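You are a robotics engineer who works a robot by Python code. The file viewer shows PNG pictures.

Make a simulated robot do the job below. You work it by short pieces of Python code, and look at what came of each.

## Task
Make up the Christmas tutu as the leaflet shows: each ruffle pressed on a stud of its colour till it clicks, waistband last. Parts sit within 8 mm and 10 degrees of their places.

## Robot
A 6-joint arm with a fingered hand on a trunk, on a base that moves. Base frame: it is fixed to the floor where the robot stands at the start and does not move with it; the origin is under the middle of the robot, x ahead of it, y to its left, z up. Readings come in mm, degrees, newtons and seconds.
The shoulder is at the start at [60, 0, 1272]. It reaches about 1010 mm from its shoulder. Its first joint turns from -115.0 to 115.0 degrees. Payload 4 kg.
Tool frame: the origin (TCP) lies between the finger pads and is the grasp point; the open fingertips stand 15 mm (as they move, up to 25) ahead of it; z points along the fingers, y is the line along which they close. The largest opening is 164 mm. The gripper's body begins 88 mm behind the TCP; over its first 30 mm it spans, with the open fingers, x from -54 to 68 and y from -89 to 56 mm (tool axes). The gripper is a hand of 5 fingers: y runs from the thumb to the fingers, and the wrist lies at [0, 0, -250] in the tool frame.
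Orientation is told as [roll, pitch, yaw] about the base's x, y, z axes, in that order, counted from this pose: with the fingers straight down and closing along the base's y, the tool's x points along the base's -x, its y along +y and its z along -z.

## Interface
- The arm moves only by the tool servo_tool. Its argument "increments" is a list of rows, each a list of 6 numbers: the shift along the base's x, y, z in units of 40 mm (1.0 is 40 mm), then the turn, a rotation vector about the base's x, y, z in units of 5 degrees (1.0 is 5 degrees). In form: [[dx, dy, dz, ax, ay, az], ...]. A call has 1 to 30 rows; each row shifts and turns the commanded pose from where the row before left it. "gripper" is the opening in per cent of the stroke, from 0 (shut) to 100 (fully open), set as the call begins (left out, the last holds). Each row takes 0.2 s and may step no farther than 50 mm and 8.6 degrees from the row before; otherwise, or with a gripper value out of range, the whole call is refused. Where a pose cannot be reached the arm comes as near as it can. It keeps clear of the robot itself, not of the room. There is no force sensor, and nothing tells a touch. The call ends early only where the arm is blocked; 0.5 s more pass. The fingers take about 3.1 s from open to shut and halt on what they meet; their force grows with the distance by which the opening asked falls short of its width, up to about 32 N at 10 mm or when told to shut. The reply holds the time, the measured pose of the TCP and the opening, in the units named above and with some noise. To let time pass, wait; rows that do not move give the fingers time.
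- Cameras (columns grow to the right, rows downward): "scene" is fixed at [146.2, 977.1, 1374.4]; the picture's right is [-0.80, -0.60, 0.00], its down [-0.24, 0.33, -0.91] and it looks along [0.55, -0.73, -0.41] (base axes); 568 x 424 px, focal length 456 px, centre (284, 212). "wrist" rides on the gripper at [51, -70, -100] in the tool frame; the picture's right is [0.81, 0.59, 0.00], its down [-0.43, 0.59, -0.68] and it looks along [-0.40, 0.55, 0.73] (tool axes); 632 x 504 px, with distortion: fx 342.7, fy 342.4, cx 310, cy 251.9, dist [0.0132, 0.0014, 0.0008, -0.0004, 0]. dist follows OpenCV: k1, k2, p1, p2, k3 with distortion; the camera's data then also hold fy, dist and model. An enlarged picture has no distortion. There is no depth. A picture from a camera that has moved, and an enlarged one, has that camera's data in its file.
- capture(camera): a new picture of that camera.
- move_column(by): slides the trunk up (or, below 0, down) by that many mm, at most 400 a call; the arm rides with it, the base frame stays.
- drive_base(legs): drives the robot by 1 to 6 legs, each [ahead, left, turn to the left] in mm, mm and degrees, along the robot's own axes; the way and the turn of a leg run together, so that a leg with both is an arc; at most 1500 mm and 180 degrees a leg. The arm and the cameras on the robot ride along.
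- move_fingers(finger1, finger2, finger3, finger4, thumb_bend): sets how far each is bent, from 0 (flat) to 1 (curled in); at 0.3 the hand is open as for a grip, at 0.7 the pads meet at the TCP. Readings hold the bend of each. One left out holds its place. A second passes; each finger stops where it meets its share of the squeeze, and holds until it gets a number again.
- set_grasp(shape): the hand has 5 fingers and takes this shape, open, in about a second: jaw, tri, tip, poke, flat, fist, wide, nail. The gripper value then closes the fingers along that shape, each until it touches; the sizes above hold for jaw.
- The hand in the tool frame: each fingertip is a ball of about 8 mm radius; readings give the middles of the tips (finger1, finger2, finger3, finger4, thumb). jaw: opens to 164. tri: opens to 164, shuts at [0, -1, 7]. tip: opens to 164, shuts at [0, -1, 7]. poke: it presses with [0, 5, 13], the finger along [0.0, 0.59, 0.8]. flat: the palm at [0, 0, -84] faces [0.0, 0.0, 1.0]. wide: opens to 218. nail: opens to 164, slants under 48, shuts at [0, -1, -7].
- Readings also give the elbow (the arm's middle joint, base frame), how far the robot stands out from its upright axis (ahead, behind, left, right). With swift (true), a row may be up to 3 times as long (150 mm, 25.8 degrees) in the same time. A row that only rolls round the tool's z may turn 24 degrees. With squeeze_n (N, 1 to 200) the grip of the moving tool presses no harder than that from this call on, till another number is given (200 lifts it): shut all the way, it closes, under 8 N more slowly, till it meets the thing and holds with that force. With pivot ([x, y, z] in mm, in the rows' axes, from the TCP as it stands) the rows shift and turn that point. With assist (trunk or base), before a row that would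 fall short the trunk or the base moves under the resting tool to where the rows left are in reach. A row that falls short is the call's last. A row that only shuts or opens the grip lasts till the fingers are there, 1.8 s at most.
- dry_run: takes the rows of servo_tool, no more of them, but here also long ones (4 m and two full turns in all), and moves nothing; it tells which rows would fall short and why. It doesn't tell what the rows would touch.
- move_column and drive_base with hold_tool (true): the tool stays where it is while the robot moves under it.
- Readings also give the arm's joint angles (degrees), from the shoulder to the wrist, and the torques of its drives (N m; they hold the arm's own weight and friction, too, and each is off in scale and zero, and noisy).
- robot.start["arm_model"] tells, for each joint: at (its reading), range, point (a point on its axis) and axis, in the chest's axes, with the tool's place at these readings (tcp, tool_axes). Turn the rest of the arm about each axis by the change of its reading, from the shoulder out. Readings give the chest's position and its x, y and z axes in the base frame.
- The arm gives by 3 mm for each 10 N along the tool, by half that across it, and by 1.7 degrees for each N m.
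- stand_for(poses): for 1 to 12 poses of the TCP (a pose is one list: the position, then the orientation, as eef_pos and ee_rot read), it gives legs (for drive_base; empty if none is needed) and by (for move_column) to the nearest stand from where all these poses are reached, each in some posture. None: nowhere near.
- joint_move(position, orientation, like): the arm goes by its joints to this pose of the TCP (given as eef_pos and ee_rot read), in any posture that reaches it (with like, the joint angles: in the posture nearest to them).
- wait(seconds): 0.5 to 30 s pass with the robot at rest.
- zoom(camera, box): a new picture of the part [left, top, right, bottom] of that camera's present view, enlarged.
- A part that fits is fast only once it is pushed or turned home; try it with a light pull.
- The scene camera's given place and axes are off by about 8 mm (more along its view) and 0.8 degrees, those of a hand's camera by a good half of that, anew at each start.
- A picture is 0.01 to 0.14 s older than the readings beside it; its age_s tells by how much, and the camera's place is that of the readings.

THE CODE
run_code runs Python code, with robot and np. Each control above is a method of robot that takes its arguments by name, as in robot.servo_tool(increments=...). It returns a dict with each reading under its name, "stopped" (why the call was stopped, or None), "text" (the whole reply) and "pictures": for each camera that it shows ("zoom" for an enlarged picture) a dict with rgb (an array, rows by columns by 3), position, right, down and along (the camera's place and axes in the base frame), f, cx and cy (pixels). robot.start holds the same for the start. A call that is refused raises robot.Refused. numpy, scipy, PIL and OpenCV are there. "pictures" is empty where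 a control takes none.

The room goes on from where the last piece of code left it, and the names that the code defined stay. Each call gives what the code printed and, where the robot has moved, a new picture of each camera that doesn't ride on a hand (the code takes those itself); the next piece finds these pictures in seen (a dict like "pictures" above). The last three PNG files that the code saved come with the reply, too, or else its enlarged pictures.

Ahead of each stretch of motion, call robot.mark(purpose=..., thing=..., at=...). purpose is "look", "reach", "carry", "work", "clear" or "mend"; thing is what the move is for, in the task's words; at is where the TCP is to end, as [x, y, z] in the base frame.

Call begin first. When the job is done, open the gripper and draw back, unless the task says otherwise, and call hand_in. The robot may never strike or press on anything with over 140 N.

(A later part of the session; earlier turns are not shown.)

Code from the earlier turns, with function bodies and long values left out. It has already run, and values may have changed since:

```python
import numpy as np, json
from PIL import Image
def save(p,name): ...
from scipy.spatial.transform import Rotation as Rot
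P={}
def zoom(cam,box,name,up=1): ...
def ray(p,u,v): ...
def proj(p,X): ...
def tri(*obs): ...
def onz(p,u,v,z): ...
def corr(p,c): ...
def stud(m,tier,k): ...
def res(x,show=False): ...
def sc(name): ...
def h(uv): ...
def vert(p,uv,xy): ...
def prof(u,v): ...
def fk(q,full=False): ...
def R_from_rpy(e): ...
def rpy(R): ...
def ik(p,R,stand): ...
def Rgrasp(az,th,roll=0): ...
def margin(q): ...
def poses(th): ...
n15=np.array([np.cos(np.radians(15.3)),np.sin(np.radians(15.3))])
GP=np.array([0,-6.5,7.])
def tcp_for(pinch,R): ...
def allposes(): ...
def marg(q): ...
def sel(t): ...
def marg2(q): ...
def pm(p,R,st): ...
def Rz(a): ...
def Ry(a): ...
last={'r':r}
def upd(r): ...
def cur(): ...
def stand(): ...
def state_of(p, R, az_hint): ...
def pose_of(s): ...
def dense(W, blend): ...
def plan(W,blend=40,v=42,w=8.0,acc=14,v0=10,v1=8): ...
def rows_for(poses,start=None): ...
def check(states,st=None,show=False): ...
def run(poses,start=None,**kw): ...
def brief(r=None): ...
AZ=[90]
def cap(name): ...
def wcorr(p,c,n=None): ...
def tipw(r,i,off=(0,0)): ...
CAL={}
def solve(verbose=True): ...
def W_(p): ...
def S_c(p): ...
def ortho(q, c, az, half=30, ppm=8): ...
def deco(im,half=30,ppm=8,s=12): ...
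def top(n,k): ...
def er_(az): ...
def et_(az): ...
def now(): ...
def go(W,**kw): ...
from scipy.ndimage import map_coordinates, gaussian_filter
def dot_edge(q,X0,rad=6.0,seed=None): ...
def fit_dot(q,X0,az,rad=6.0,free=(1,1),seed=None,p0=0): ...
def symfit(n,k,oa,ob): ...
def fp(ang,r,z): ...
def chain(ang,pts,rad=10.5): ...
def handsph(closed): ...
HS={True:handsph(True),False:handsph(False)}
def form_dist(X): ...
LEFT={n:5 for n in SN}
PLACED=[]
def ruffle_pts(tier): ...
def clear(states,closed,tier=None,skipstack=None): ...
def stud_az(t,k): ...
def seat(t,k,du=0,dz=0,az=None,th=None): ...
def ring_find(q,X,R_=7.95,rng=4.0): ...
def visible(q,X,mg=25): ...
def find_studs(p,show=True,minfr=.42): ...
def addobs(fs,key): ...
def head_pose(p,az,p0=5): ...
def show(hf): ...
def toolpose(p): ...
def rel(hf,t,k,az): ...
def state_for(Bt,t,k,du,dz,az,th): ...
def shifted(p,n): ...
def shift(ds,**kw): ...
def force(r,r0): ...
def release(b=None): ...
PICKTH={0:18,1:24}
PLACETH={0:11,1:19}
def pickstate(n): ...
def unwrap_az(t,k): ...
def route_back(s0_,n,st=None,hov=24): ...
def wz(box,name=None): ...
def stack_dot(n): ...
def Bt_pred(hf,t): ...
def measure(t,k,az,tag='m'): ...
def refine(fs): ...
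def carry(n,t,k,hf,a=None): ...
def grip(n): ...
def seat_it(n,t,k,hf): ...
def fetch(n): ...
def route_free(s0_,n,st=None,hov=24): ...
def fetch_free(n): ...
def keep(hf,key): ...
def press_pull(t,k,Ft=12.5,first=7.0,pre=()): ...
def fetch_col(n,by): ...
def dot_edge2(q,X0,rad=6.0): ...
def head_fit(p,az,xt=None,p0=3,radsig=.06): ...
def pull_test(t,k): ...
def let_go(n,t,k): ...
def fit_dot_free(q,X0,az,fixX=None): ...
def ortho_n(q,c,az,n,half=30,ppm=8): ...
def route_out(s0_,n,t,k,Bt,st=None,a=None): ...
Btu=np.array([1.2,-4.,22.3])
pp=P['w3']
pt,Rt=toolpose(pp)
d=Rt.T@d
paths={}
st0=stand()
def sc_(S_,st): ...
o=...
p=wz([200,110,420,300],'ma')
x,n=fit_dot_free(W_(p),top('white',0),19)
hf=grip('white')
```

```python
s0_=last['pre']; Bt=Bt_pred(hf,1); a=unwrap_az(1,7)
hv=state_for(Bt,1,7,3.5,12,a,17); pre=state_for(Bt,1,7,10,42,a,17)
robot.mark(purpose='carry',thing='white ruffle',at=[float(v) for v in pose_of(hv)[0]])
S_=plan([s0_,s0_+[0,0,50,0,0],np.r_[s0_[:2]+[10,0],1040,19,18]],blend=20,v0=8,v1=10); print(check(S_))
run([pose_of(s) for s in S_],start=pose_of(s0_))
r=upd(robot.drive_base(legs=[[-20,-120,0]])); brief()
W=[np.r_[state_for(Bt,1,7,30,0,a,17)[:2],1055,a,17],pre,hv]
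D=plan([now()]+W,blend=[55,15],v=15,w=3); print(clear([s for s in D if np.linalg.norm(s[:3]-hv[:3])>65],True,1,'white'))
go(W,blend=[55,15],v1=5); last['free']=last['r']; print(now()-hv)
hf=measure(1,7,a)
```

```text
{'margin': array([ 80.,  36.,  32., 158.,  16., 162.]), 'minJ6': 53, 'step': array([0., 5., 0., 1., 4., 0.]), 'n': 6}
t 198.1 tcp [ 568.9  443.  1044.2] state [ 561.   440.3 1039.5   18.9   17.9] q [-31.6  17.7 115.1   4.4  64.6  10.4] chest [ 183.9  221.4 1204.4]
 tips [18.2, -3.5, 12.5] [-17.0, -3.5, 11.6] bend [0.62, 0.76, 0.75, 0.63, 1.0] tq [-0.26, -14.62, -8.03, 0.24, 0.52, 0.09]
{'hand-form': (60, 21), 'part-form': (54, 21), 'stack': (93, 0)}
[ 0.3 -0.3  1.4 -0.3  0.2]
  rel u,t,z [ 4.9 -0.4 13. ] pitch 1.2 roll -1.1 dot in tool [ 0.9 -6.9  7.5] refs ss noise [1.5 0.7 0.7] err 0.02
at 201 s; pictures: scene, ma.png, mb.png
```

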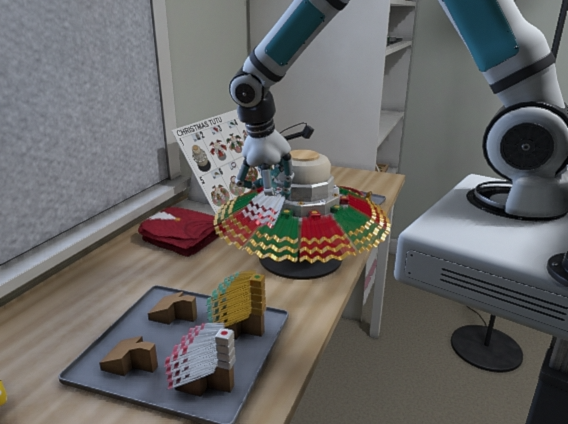

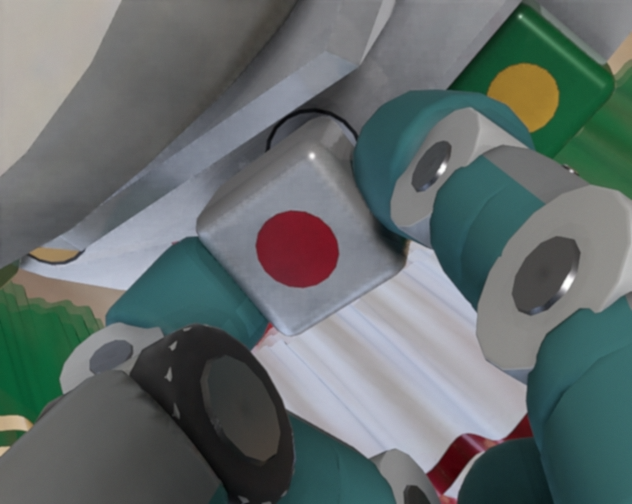

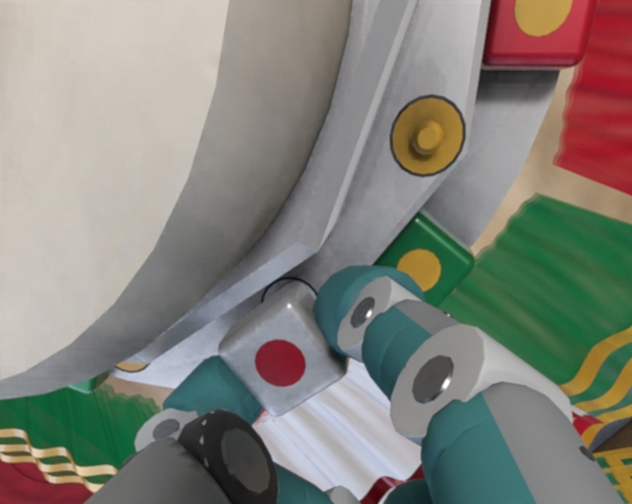

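```python
def measure(t,k,az,tag='m'):
    a=wz([200,130,420,320],tag+'a'); b=wz([130,0,520,310],tag+'b')
    fs=find_studs(b,show=False)
    q=W_(b)
    for (t2,k2) in PLACED:
        X=stud(CAL['m'],t2,k2)+[-.1,0,16.4]
        if (t2,k2)==(t,k%10) or not visible(q,X,45) or form_dist(X+np.outer(np.linspace(.08,.9,14),q['position']-X)).min()<0: continue
        try:
            x,e_,n_=fit_dot(q,X,stud_az(t2,k2),rad=6.03,free=(0,0))
            if e_<.05 and n_>84 and np.linalg.norm(x[:3]-X)<4: fs.append((b,('h',t2,k2),proj(q,x[:3]),q['f']/((X-q['position'])@q['along'])*1.6))
        except Exception as ex: pass
    n=refine(fs); a=shifted(a,n); hf=head_fit(a,az)
    hf['rel']=rel(hf,t,k,az); hf['tp']=toolpose(a); hf['fs']=fs; hf['noise']=n; hf['pic']=a
    print('  rel u,t,z',hf['rel'],'pitch %.1f roll %.1f'%(hf['pitch'],hf['roll']),'dot in tool',hf['tool'],'refs',''.join(f[1][0] for f in fs),'noise',n[:3],'err %.2f'%hf['err'])
    return hf
hf=measure(1,7,AZ[0])
ok,h3=seat_it('white',1,7,hf)
if ok:
    let_go('white',1,7); fetch('white'); hf=grip('white'); hf=carry('white',1,9,hf)
```

```text
rel u,t,z [ 4.9 -0.4 13. ] pitch 1.2 roll -1.1 dot in tool [ 0.9 -6.9  7.5] refs ss noise [1.5 0.7 0.7] err 0.02
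 press F [-2.   1.2 16.2]
  rel u,t,z [ 0.4 -0.  -0.3] pitch 0.2 roll -0.0 dot in tool [ 0.2 -7.9  7.2] refs s noise [-0.3 -0.6 -0.1] err 0.02
 pull 11.4 [ 0.   0.  -0.2]
  rel u,t,z [0.5 0.9 2.8] pitch 1.8 roll -2.1 dot in tool [ 1.5 -6.4  7.5] refs s noise [1.2 0.6 0.1] err 0.02
 DOUBTFUL
at 204 s; pictures: scene, ma.png, mb.png
```

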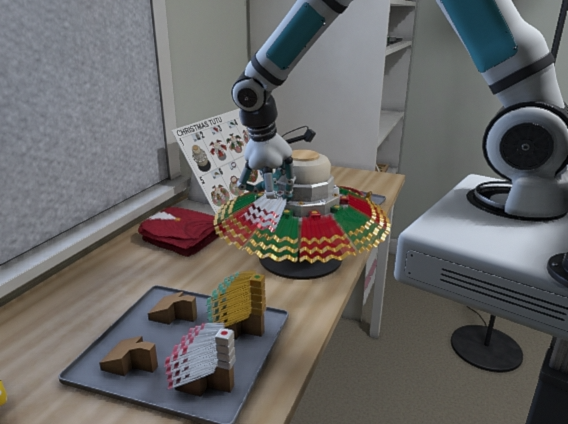

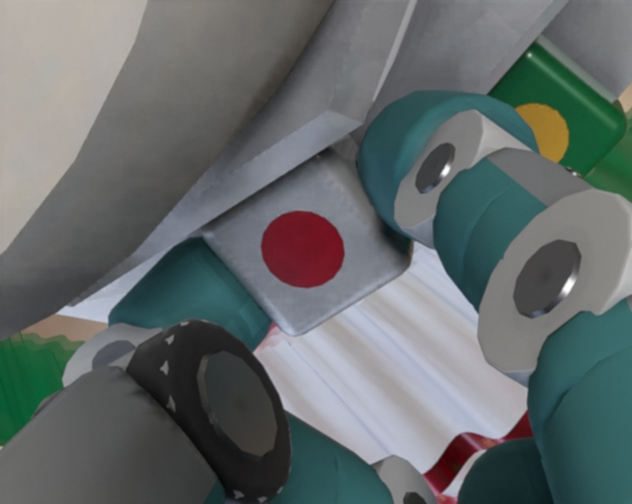

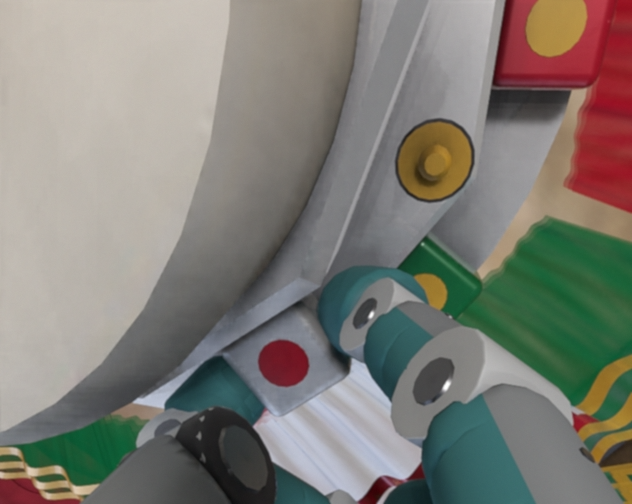

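```python
robot.mark(purpose='mend',thing='white ruffle',at=[float(v) for v in cur()[0]+[0,0,7]])
shift([[0,0,3.5],[0,0,3.5]]); last['free']=last['r']; brief(); hf=measure(1,7,AZ[0])
Image.fromarray(deco(ortho(W_(hf['pic']),hf['dot'],AZ[0]))).save('o.png')
zoom('scene',[235,145,315,215],'ms',2)
```

```text
t 204.4 tcp [ 736.3  205.8 1002.3] state [735.9 197.5 997.5  86.9  17.3] q [ -6.4  25.9 110.1 -22.6  49.  -64.7] chest [ 185.2  221.4 1204.8]
 tips [18.7, -3.6, 13.1] [-17.2, -2.8, 12.6] bend [0.62, 0.76, 0.75, 0.63, 1.0] tq [0.07, -17.47, -7.46, -0.17, 0.4, 0.03]
  rel u,t,z [ 0.4  0.6 10.2] pitch 2.1 roll -2.1 dot in tool [ 1.4 -6.5  7.5] refs s noise [ 0.9 -0.4 -0. ] err 0.02
at 204 s; pictures: scene, mb.png, o.png, ms.png
```

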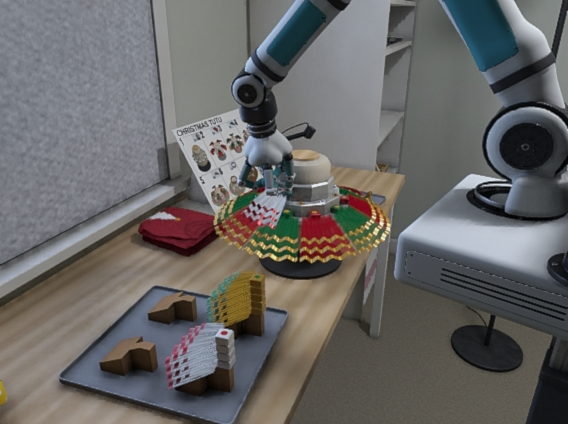

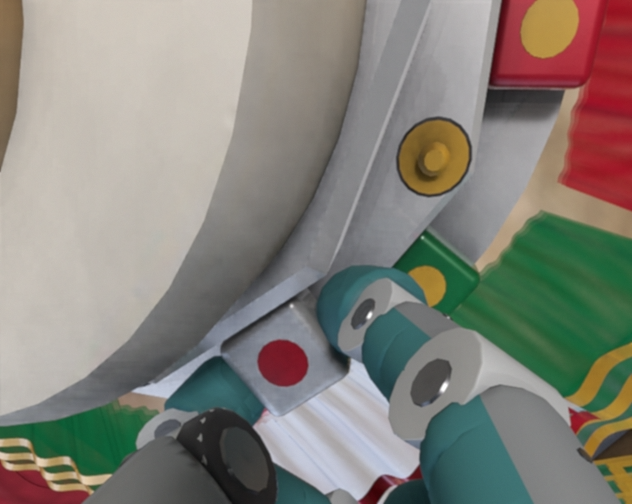

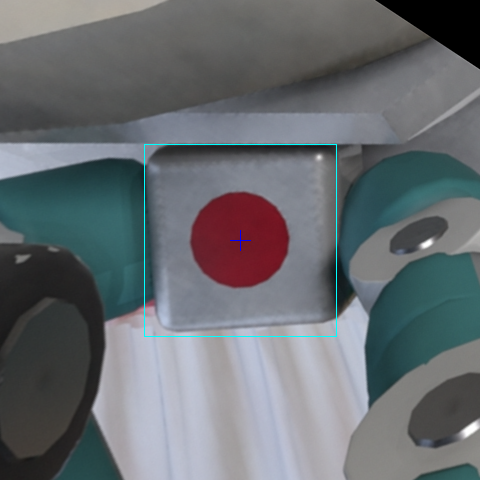

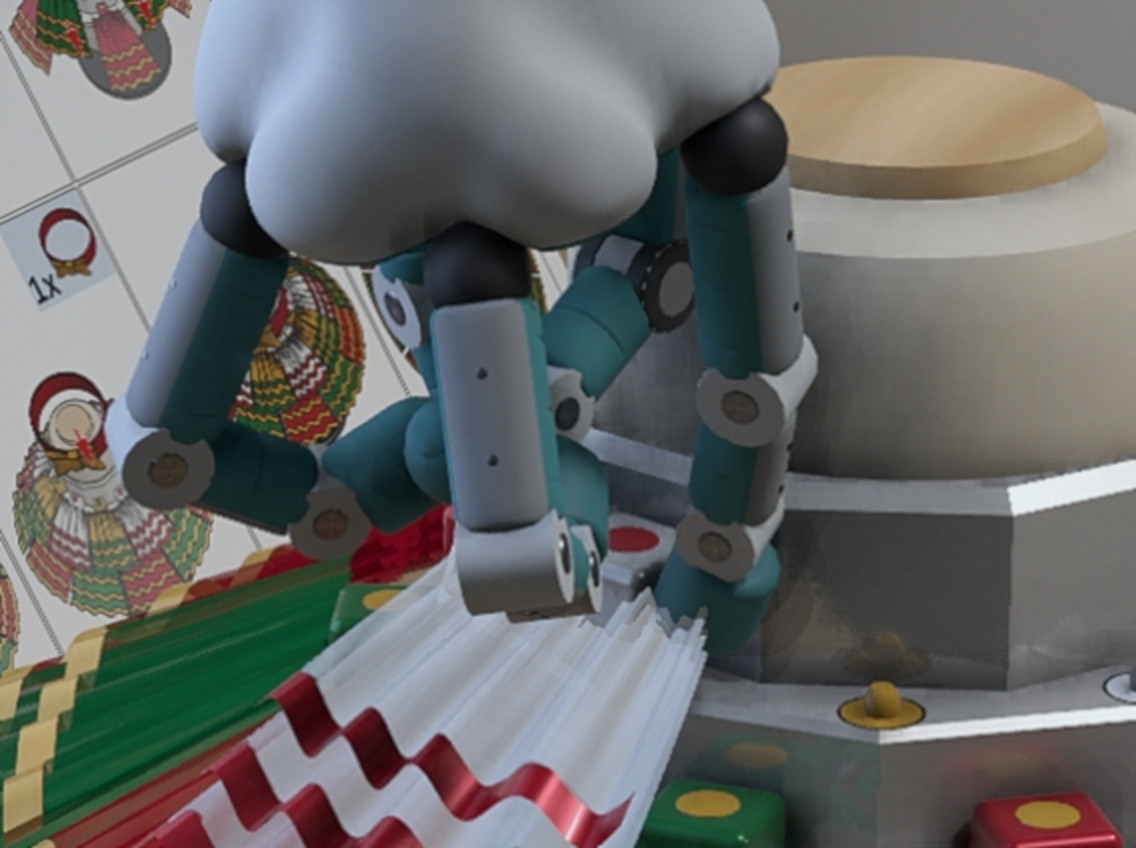

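```python
def yaw_est(q,c,n,az):
    im=gaussian_filter(ortho_n(q,c,az,n,half=20,ppm=8).astype(float),(1.2,1.2,0)); gy,gx=np.gradient(im,axis=(0,1)); out=[]
    A=np.arange(-10,10.01,.25); s=np.arange(-7.5,7.6,.25); offs=np.arange(9.3,12.6,.1)
    for side in('outer','left'):
        best=[]
        for a in A:
            ca,sa=np.cos(np.radians(a)),np.sin(np.radians(a)); e_u=np.array([sa,ca]); e_t=np.array([ca,-sa])
            nn,tt=(e_u,e_t) if side=='outer' else (-e_t,e_u)
            Pn=160-.5+8*(offs[:,None,None]*nn+s[None,:,None]*tt)
            g=np.stack([map_coordinates(gx[...,k]*nn[0]+gy[...,k]*nn[1],[Pn[...,1],Pn[...,0]],order=1) for k in range(3)],-1).mean(1)
            best.append((g**2).sum())
        out.append(A[int(np.argmax(best))])
    return out
print('stack red',yaw_est(W_(P['w4a']),np.array([708.1,608.1,915.7]),np.array([0,0,1.]),19))
print('now',yaw_est(W_(hf['pic']),hf['dot'],hf['n'],AZ[0]))
print('green 177 seated',yaw_est(W_(h3['pic']),h3['dot'],h3['n'],AZ[0]))
Image.fromarray(deco(ortho_n(W_(hf['pic']),hf['dot'],AZ[0],hf['n']))).save('o.png')
```

```text
stack red [np.float64(1.25), np.float64(2.25)]
now [np.float64(3.25), np.float64(3.0)]
green 177 seated [np.float64(2.75), np.float64(2.5)]
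at 204 s; pictures: o.png
```

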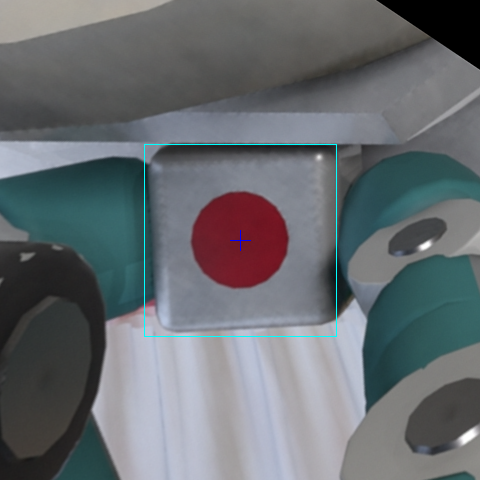

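```python
def press_pull(t,k,Ft=12.5,first=6.5,pre=(),turn=None,hold=0):
    az=AZ[0]; r0=last['free']; ds=list(pre)+[[0,0,-first/2]]*2+[[0,0,0]]*hold
    rows=[[float(a)/40 for a in d]+[0.,0.,0.] for d in ds]
    if turn is not None:
        rv,B=turn; arm=cur()[0]-B; dp=Rot.from_rotvec(np.radians(rv)).apply(arm)-arm
        for i in(0,1): rows[i]=[float(v) for v in np.array(rows[i])+.5*np.r_[dp/40,np.array(rv)/5]]
    upd(robot.servo_tool(increments=rows)); tot=first; F=force(last['r'],r0); print(' press F',F)
    while F[2]<Ft-2 and tot<14:
        d=float(np.clip((Ft-F[2])/2.2,1,3.5)); shift([[0,0,-d]]); tot+=d; F=force(last['r'],r0); print(' more',round(d,1),F)
    h2=measure(t,k,az); print('  yaw',yaw_est(W_(h2['pic']),h2['dot'],h2['n'],az))
    if h2['rel'][2]>2.5 or np.hypot(*h2['rel'][:2])>2.2: print(' NOT SEATED'); return False,h2
    up=min(F[2]/2.5,9)+4.7
    shift([[0,0,up/2]]*2); F2=force(last['r'],r0); print(' pull',round(up,1),F2); h3=measure(t,k,az)
    if F2[2]>-2 and h3['rel'][2]-h2['rel'][2]<1.2:
        shift([[0,0,1.6]]); F2=force(last['r'],r0); print(' pull more',F2); h3=measure(t,k,az)
    ok=h3['rel'][2]-h2['rel'][2]<1.3 and h3['rel'][2]<2.3 and F2[2]<-2
    print(' fast' if ok else ' DOUBTFUL'); return ok,h3
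def seat_it(n,t,k,hf,first=7.5,Ft=16):
    az=AZ[0]; u,tt,z=hf['rel']; y=yaw_est(W_(hf['pic']),hf['dot'],hf['n'],az); dy=float(np.mean(y)) if abs(y[0]-y[1])<2 else float(min(y,key=abs))
    dy=float(np.clip(dy,-5,5)); dp=float(np.clip(hf['pitch'],-4,4 if t==0 else 2)); print(' yaw',y)
    robot.mark(purpose='work',thing=n+' ruffle',at=[float(v) for v in hf['tp'][0]-u*er_(az)-tt*et_(az)-[0,0,z]])
    assert abs(u)<9 and abs(tt)<6 and 7<z<18 and abs(hf['pitch'])<8
    lat=-(u+.1)*er_(az)-tt*et_(az); d1=z-8.5; d2=8.5
    rv=np.array([0,0,-dy*.9])-et_(az)*dp*.7
    return press_pull(t,k,Ft=Ft,first=first,hold=1,turn=(rv,hf['dot']-16*hf['n']),pre=[lat*.6-[0,0,d1*.5],lat*.4-[0,0,d1*.5],[0,0,-d2*.25],[0,0,-d2*.35],[0,0,-d2*.4]])
ok,h3=seat_it('white',1,7,hf,first=8,Ft=19)
```

```text
yaw [np.float64(3.25), np.float64(3.0)]
 press F [-2.4  0.9 15.6]
 more 1.5 [-3.2  1.1 20.4]
  rel u,t,z [-0.1 -0.1  0.3] pitch 0.3 roll -0.0 dot in tool [ 0.8 -7.5  7.2] refs s noise [-0.3  1.   0.1] err 0.02
  yaw [np.float64(1.0), np.float64(0.75)]
 pull 12.8 [-0.8  1.3  0.5]
  rel u,t,z [-0.3  0.2  4.1] pitch 0.2 roll -1.0 dot in tool [ 1.2 -6.6  7.3] refs s noise [ 1.2 -0.9 -0.1] err 0.02
 DOUBTFUL
at 208 s; pictures: scene, ma.png, mb.png
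```

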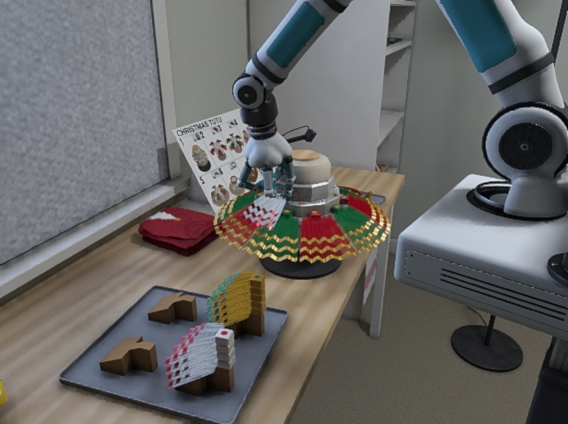

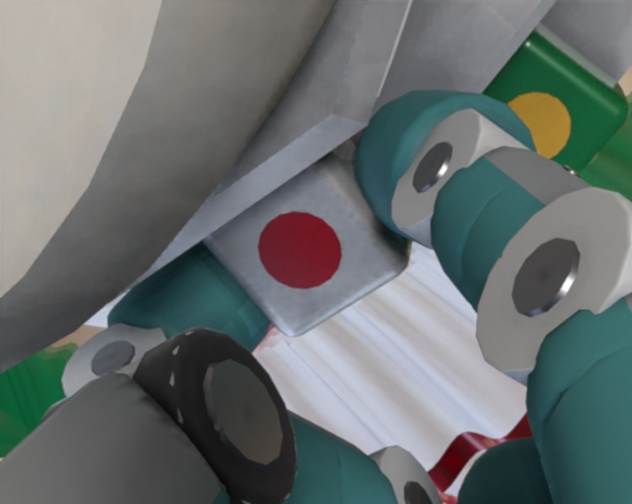

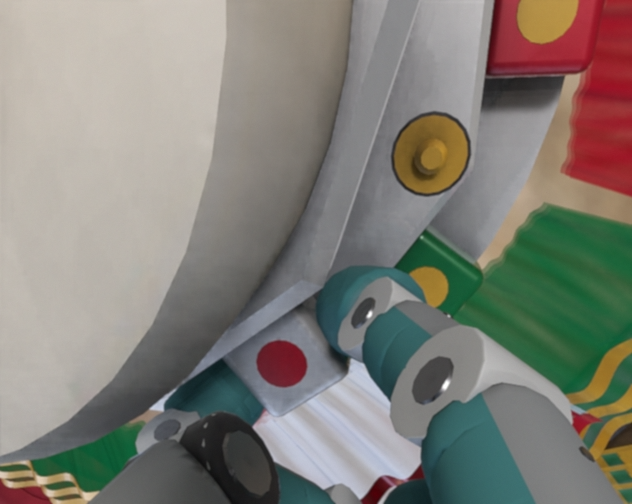

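```python
robot.mark(purpose='mend',thing='white ruffle',at=[float(v) for v in cur()[0]+[0,0,24]])
az=AZ[0]
shift([[0,0,6],er_(az)*1+[0,0,10],er_(az)*1+[0,0,8]]); last['free']=last['r']; hf=measure(1,7,az)
zoom('wrist',[230,120,390,260],'mc',2)
u,tt,z=hf['rel']
robot.mark(purpose='work',thing='white ruffle',at=[float(v) for v in cur()[0]-[0,0,z]])
lat=-u*er_(az)-tt*et_(az)
shift([lat*.3-[0,0,(z-9)*.3],lat*.4-[0,0,(z-9)*.45],lat*.3-[0,0,(z-9)*.25],[0,0,-3],[0,0,-3],[0,0,-3],[0,0,-3],[0,0,-3],[0,0,-3],[0,0,-1.5],[0,0,0]])
print(force(last['r'],last['free'])); brief(); h2=measure(1,7,az)
zoom('wrist',[230,120,390,260],'md',2)
zoom('scene',[255,175,305,212],'ms',2)
```

```text
rel u,t,z [ 1.   0.2 28.9] pitch 1.4 roll -1.0 dot in tool [ 1.1 -6.5  7.3] refs sh noise [ 2.2 -0.2  0.2] err 0.02
[-2.8  1.9 24.4]
t 210.8 tcp [736.1 206.1 989.8] state [735.3 198.  984.8  84.6  15.9] q [ -5.7  28.  108.9 -20.9  48.5 -64.1] chest [ 181.5  221.5 1204.3]
 tips [18.3, -5.6, 12.8] [-17.2, -4.7, 12.0] bend [0.62, 0.76, 0.75, 0.63, 1.0] tq [0.78, -6.05, -2.23, 0.38, -1.05, 0.12]
  rel u,t,z [ 0.5 -0.1  0.2] pitch 0.4 roll -0.1 dot in tool [ 0.8 -8.2  7.1] refs s noise [0.2 1.  0.1] err 0.02
at 211 s; pictures: scene, mb.png, md.png, ms.png
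```

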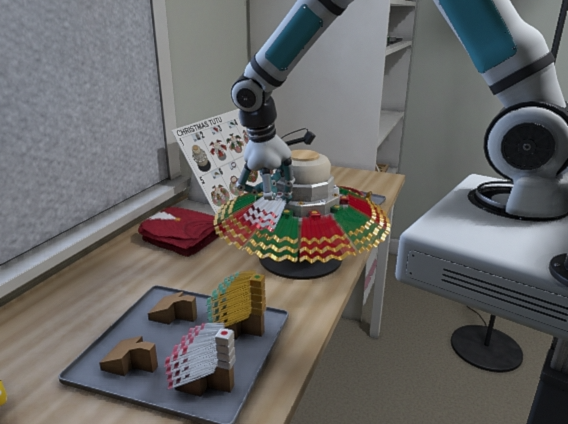

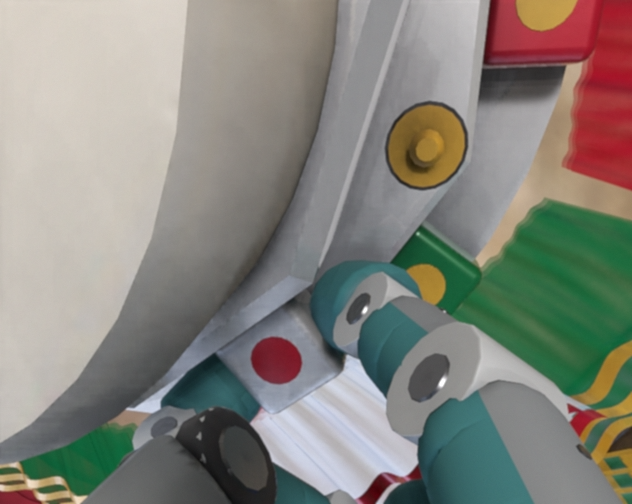

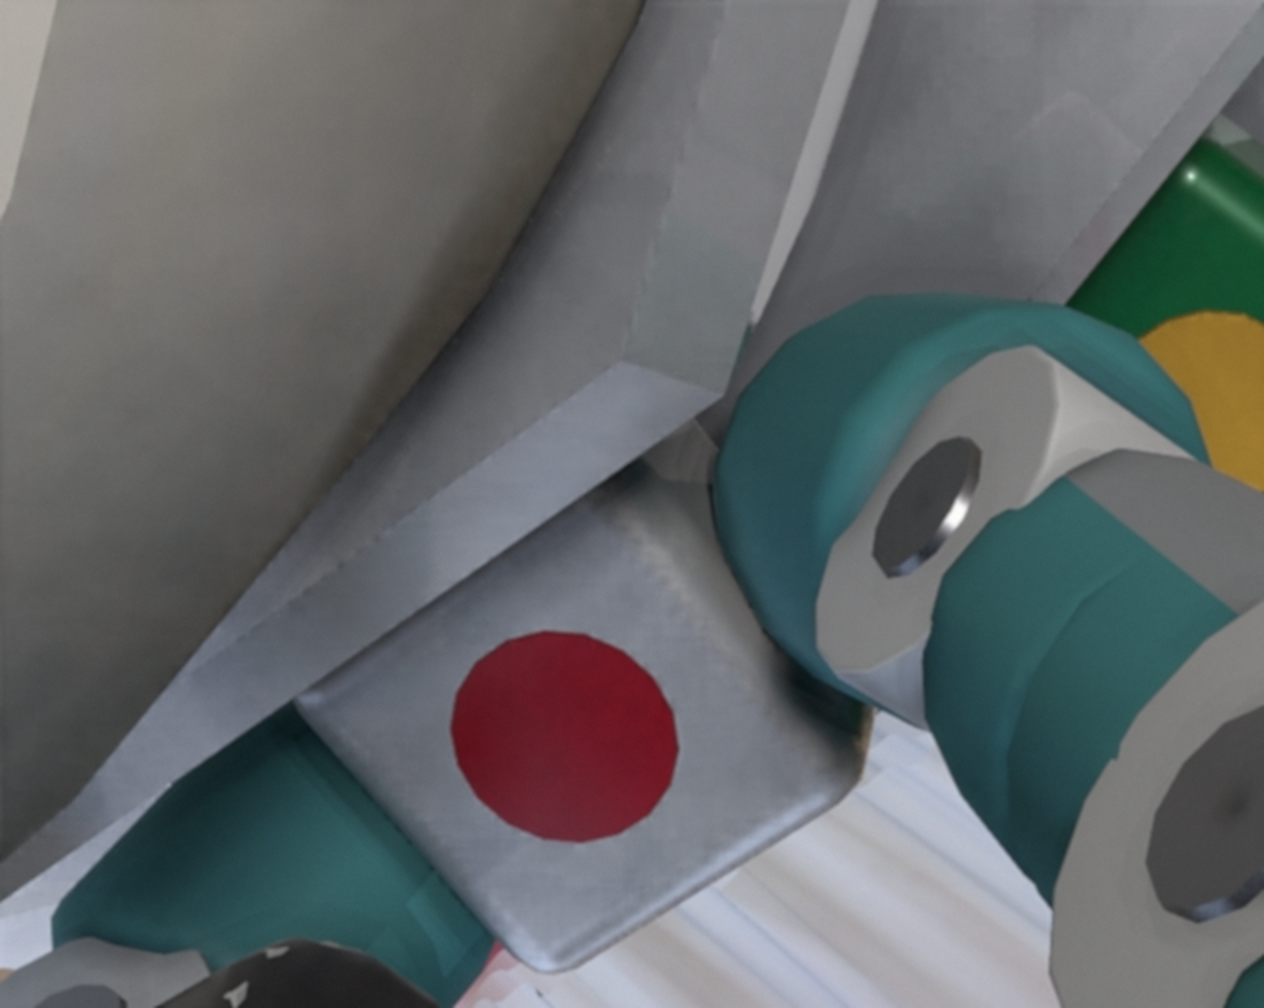

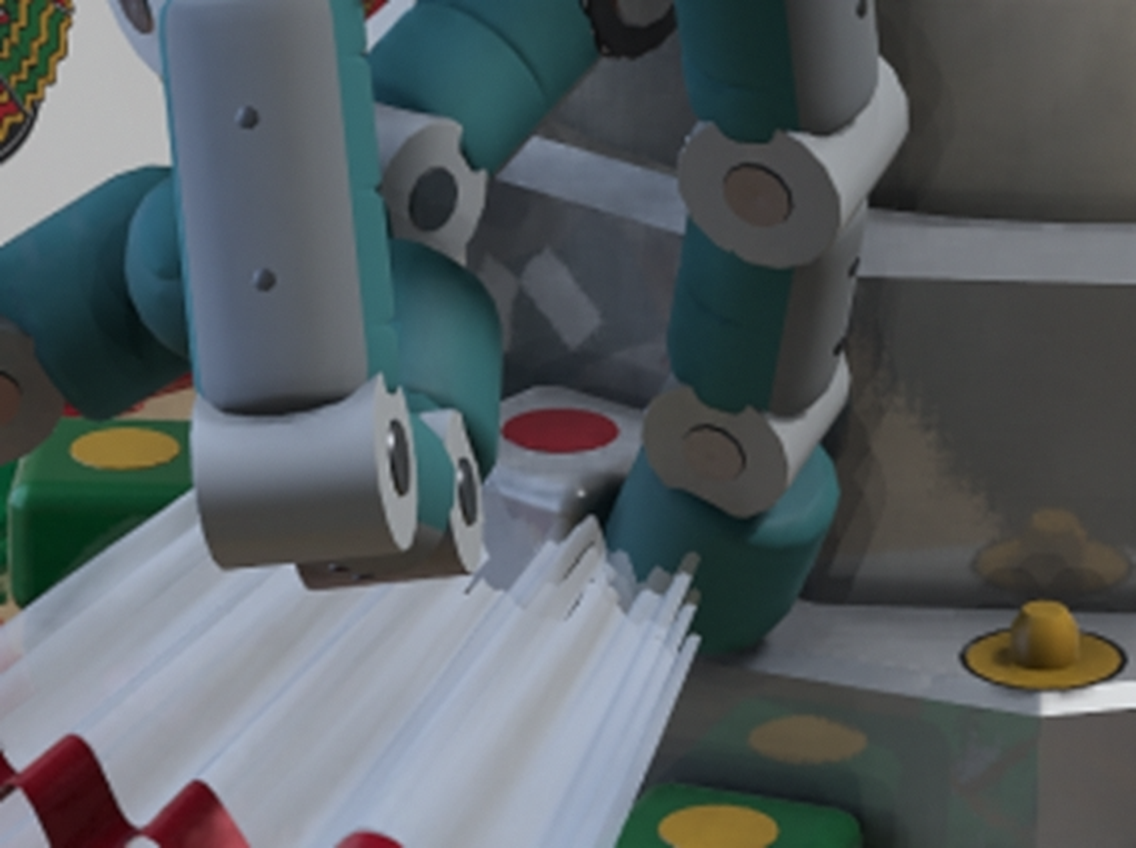

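```python
shift([[0,0,3],[0,0,3],[0,0,2.5]]); F=force(last['r'],last['free']); print(F); h3=measure(1,7,az)
for i in range(5):
    if F[2]<-2.5 or h3['rel'][2]>1.8: break
    shift([[0,0,1.2]]); F=force(last['r'],last['free']); print(F); h3=measure(1,7,az)
```

```text
[-0.8  0.6  4. ]
  rel u,t,z [ 0.5 -0.1  0.1] pitch 0.3 roll -0.0 dot in tool [ 1.  -7.2  7. ] refs s noise [0.6 0.9 0.1] err 0.02
[0.1 0.6 2. ]
  rel u,t,z [ 0.3 -0.5 -0.1] pitch 0.2 roll -0.0 dot in tool [ 1.  -6.9  7.1] refs s noise [1.1 0.7 0.1] err 0.02
[ 0.5 -0.1 -0.4]
  rel u,t,z [ 0.  -0.1  0.1] pitch 0.3 roll 0.0 dot in tool [ 0.8 -6.7  7.2] refs s noise [ 0.3 -0.   0. ] err 0.02
[ 0.6 -1.2 -0.8]
  rel u,t,z [-0.  -0.   0.4] pitch 0.4 roll -0.0 dot in tool [ 0.8 -6.8  7.3] refs s noise [ 0.3 -0.2 -0. ] err 0.02
[ 0.6 -0.5 -0.7]
  rel u,t,z [-0.1 -0.1  2.5] pitch 0.5 roll -0.8 dot in tool [ 1.  -6.7  7.3] refs s noise [0.7 0.2 0. ] err 0.02
at 214 s; pictures: scene, ma.png, mb.png
```

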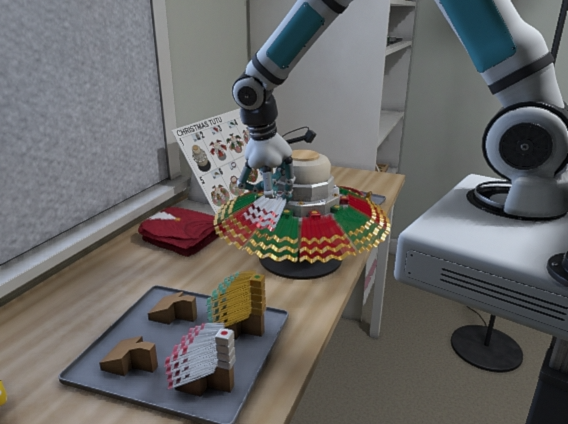

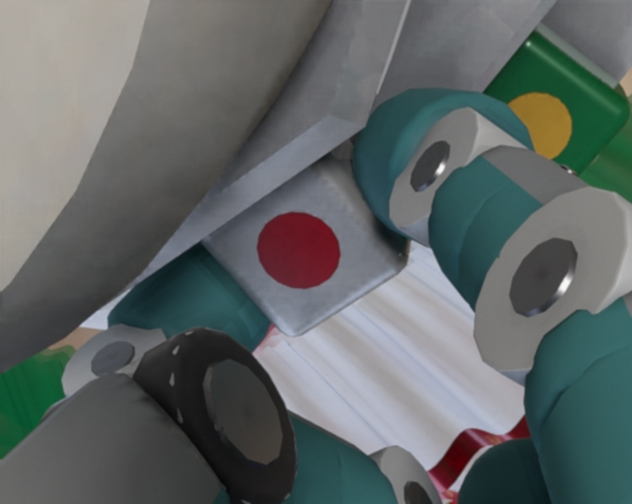

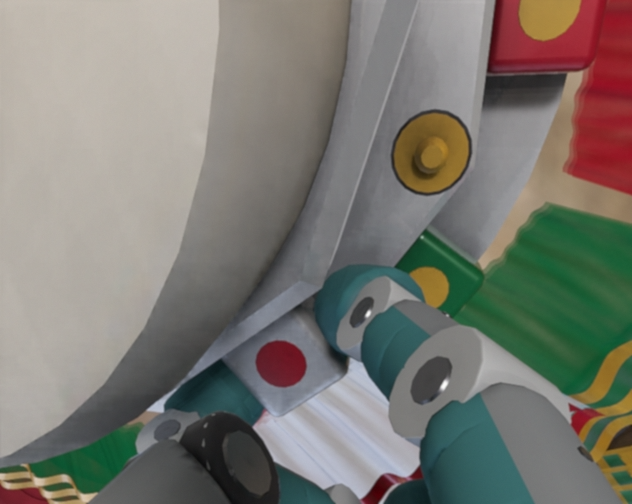

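```python
hf=h3; pt,Rt=hf['tp']; Bt=Rt.T@(hf['dot']-16*hf['n']-pt); s0_=now(); print(s0_,Bt)
def state_at(Bt,Bw,az,th):
    R=Rgrasp(az,th); return np.r_[Bw-R@Bt+R@GP,az,th]
T1=top('white',1)+[1,.2,-.5]
tg=state_at(Bt,T1,16.5,15.6); a=s0_[3]
W=[s0_+np.r_[er_(a)*7+[0,0,30],0,0],np.r_[s0_[:2]+er_(a)[:2]*28,1050,a,16],np.r_[tg[:2],1020,16.5,15.6],tg+[0,0,42,0,0]]
D=plan([s0_]+W,blend=[15,55,55],v=15,w=3); print(clear([s for s in D if np.linalg.norm(s[:3]-s0_[:3])>65],True,1,'white'),check(D))
robot.mark(purpose='mend',thing='white ruffle',at=[float(v) for v in pose_of(tg)[0]])
go(W,blend=[15,55,55],v0=6,v1=6); last['free']=last['r']
p=wz([200,90,420,290],'ma'); hf=head_fit(p,19); show(hf)
print(yaw_est(W_(p),hf['dot'],hf['n'],19))
x,e_,n_=fit_dot(W_(p),T1,19,rad=6.03,free=(0,0)); print(x[:3]-T1,e_,n_)
```

```text
[735.9 195.1 987.   84.6  15.6] [ 0.7 -2.5 22.8]
{'hand-form': (45, 0), 'part-form': (36, 0), 'stack': (41, 28)} {'margin': array([ 70.,  40.,  38., 144.,  16., 107.]), 'minJ6': 49, 'step': array([2., 2., 1., 1., 2., 4.]), 'n': 34}
{'dot': array([567.7, 559. , 956.5]), 'pitch': np.float64(3.25), 'roll': np.float64(-1.7), 'rad': np.float64(6.03), 'tool': array([ 1. , -6.4,  7.1]), 'err': np.float64(0.02)}
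[np.float64(2.0), np.float64(0.75)]
[ 23.5 -23.1 -99.4] 0.5338109558997579 90
at 217 s; pictures: scene, ma.png
```

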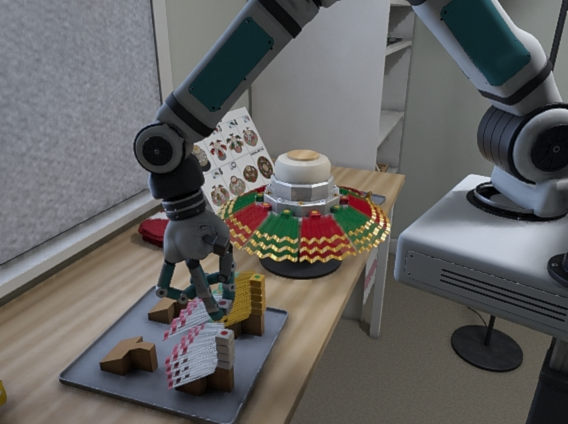

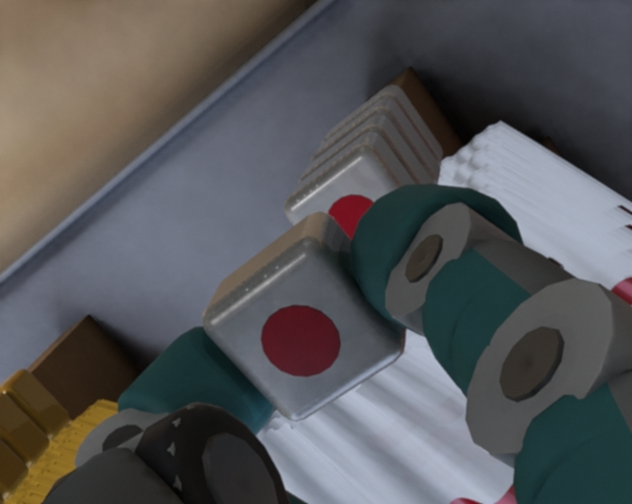

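```python
Image.fromarray(deco(ortho(W_(p),T1,19))).save('o.png')
d=hf['dot']-16*hf['n']-T1; print(d@er_(19),d@et_(19),d[2])
```

```text
-0.5662245271099592 0.02035932494495631 42.50993382563195
at 217 s; pictures: o.png
```

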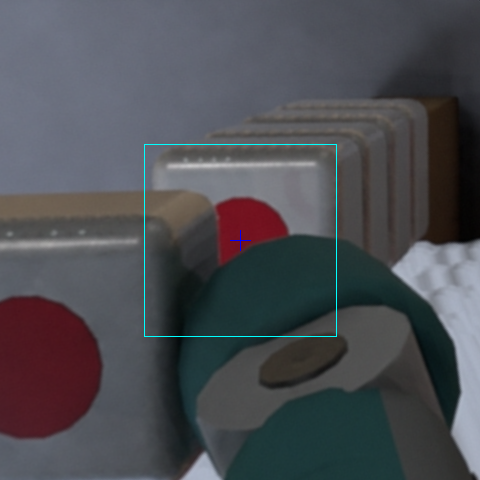

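```python
pt,Rt=toolpose(p); Bt=Rt.T@(hf['dot']-16*hf['n']-pt); sp=state_of(pt,Rt,19)
tg=state_at(Bt,T1+er_(19)*.6-[0,0,2],sp[3]-1,sp[4]-3)
S_=plan([sp,tg+[0,0,20,0,0],tg],blend=8,v=14,acc=5,v0=6,v1=3); run([pose_of(s) for s in S_],start=(pt,Rt)); AZ[0]=19
print(force(last['r'],last['free']))
h_=head_fit(wz([200,130,420,320]),19,p0=0); print(h_['dot']-T1,h_['pitch'],h_['roll'])
release(); LEFT['white']=5
p=wz([200,110,420,300],'ma'); x,n=fit_dot_free(W_(p),top('white',0),19); print(x[:3]-top('white',0),x[3:],yaw_est(W_(p),x[:3],n,19))
```

```text
[ 0.2 -0.4  4.7]
[ 0.1  0.3 15.3] 0.28411377846234 -0.3881576578550463
[ 2.3  0.  -0.7] [ 0.5 -0.3  6. ] [np.float64(0.75), np.float64(1.25)]
at 220 s; pictures: scene, ma.png
```

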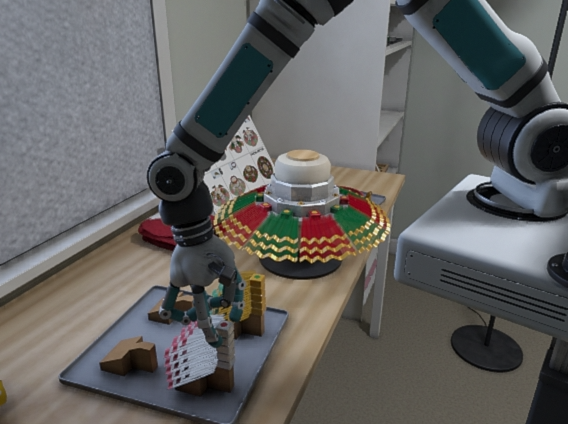

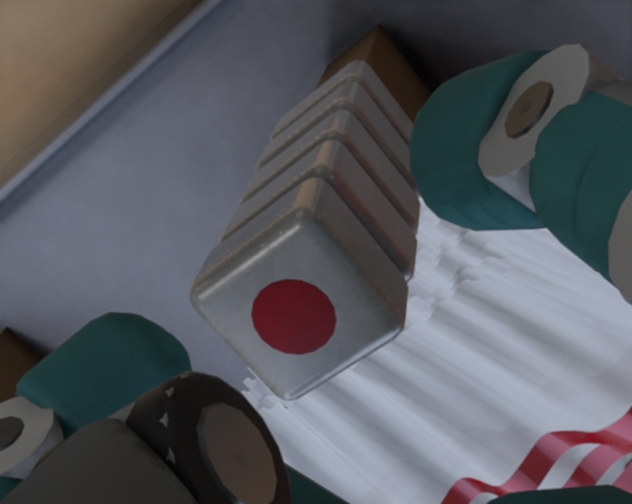

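```python
GD=2.0; GU=2.0
pt,Rt=toolpose(p); sp=state_of(pt,Rt,19); X=x[:3]
tg=np.r_[X+er_(20)*GU-1.0*et_(20)-[0,0,GD],20,21.5]
robot.mark(purpose='mend',thing='white ruffle',at=[float(v) for v in pose_of(tg)[0]])
run([pose_of(sp+(tg-sp)*f_) for f_ in(.2,.55,.85,1)],start=(pt,Rt))
p,X,e_,T=stack_dot('white'); pt,Rt=toolpose(p); d=pt+Rt@GP-X; d=np.array([d@er_(19),d@et_(19),d[2]]); print(' pinch rel dot',d); brief()
c=np.array([GU,-1.,-GD])-d
if abs(c[2])>.9 or abs(c[0])>2: shift([c[0]*er_(19)+c[1]*et_(19)+[0,0,c[2]]])
last['pre']=now()
r=upd(robot.move_fingers(finger1=.7,finger4=.7)); brief()
hf=head_fit(wz([200,130,420,320],'g'),19,p0=0); show(hf)
```

```text
pinch rel dot [ 1.7 -1.6 -1.8]
t 221.2 tcp [578.4 559.8 915.4] state [570.3 556.9 911.2  19.9  21.3] q [-41.2  43.1  97.    8.7  60.   15.8] chest [ 185.   223.1 1205.3]
 tips [27.1, -8.5, 7.3] [-27.4, -9.3, 6.9] bend [0.6, 0.76, 0.75, 0.6, 1.0] tq [-0.09, -20.94, -7.1, 0.17, 0.68, 0.1]
t 222.4 tcp [581.  560.8 919.3] state [572.9 557.9 915.1  19.8  21.3] q [-41.2  43.1  96.6   8.7  60.5  15.9] chest [ 184.7  222.8 1205.4]
 tips [17.1, -6.0, 12.3] [-17.8, -6.5, 12.1] bend [0.63, 0.76, 0.75, 0.62, 1.0] tq [0.05, -18.19, -5.68, 0.09, 0.19, 0.07]
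{'dot': array([568.4, 556.6, 912.4]), 'pitch': np.float64(0.44), 'roll': np.float64(0.15), 'rad': np.float64(6.03), 'tool': array([-0.2, -8.6,  9. ]), 'err': np.float64(0.02)}
at 222 s; pictures: scene, g.png
```

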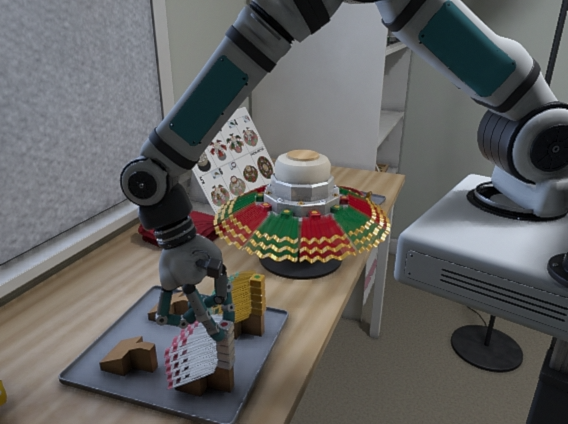

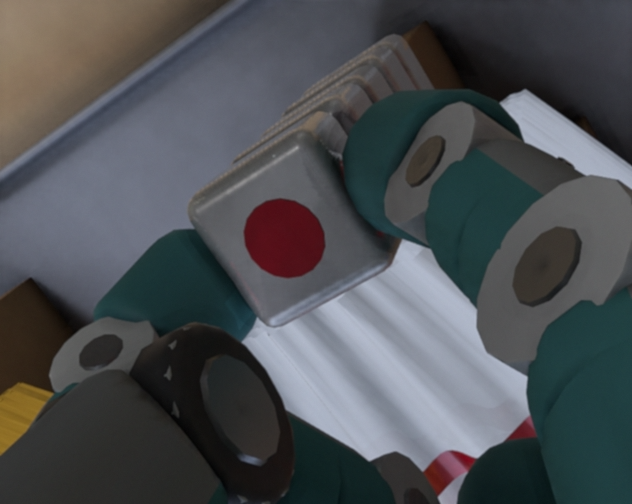

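```python
LEFT['white']=4
hf=carry('white',1,7,hf)
ok,h3=seat_it('white',1,7,hf,first=8,Ft=13)
```

```text
route 1030 {'hand-form': (63, 27), 'part-form': (55, 27), 'stack': (39, 1)} {'margin': array([ 71.,  39.,  37., 142.,  13., 106.]), 'minJ6': 49, 'step': array([ 4.,  6.,  3.,  4.,  4., 10.]), 'n': 16}
 arrived off [ 0.3  1.2  0.6 -0.  -0.1]
  rel u,t,z [ 5.6 -0.4 13.4] pitch 2.0 roll 1.8 dot in tool [-0.5 -6.9  9.9] refs ss noise [0.4 0.5 0.8] err 0.02
 yaw [np.float64(0.0), np.float64(0.0)]
 press F [ 0.4  0.2 12.7]
  rel u,t,z [ 0.3 -0.4 -0.5] pitch 0.1 roll -0.2 dot in tool [ 0.5 -7.6  8. ] refs s noise [ 0.6 -1.1 -0.1] err 0.02
  yaw [np.float64(0.0), np.float64(0.25)]
 pull 9.8 [ 0.4  0.1 -2.7]
  rel u,t,z [ 0.4 -0.4 -1.8] pitch 0.3 roll -0.1 dot in tool [ 0.1 -6.4 10.1] refs s noise [ 1.1 -0.4 -0. ] err 0.02
 fast
at 229 s; pictures: scene, ma.png, mb.png
```

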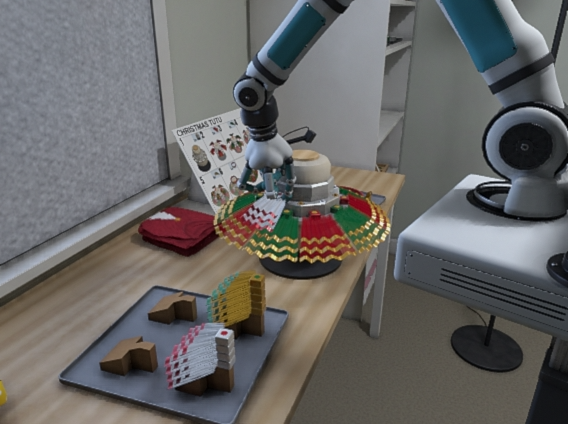

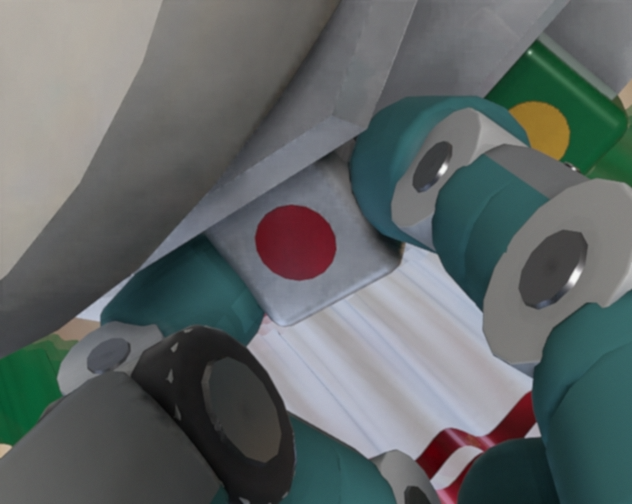

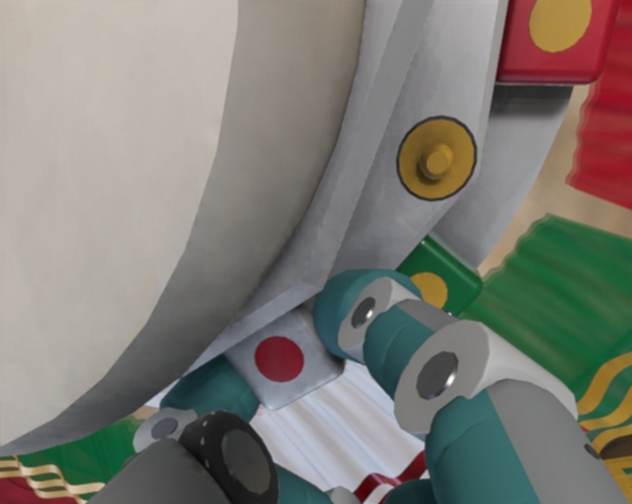

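```python
shift([[0,0,1.6]]); print(force(last['r'],last['free'])); h4=measure(1,7,AZ[0])
```

```text
[ 0.2 -0.4 -5.3]
  rel u,t,z [ 0.4 -0.5 -1.6] pitch 0.3 roll -0.3 dot in tool [-0.6 -5.5 11.4] refs s noise [ 0.9 -0.3 -0. ] err 0.02
at 229 s; pictures: scene, ma.png, mb.png
```

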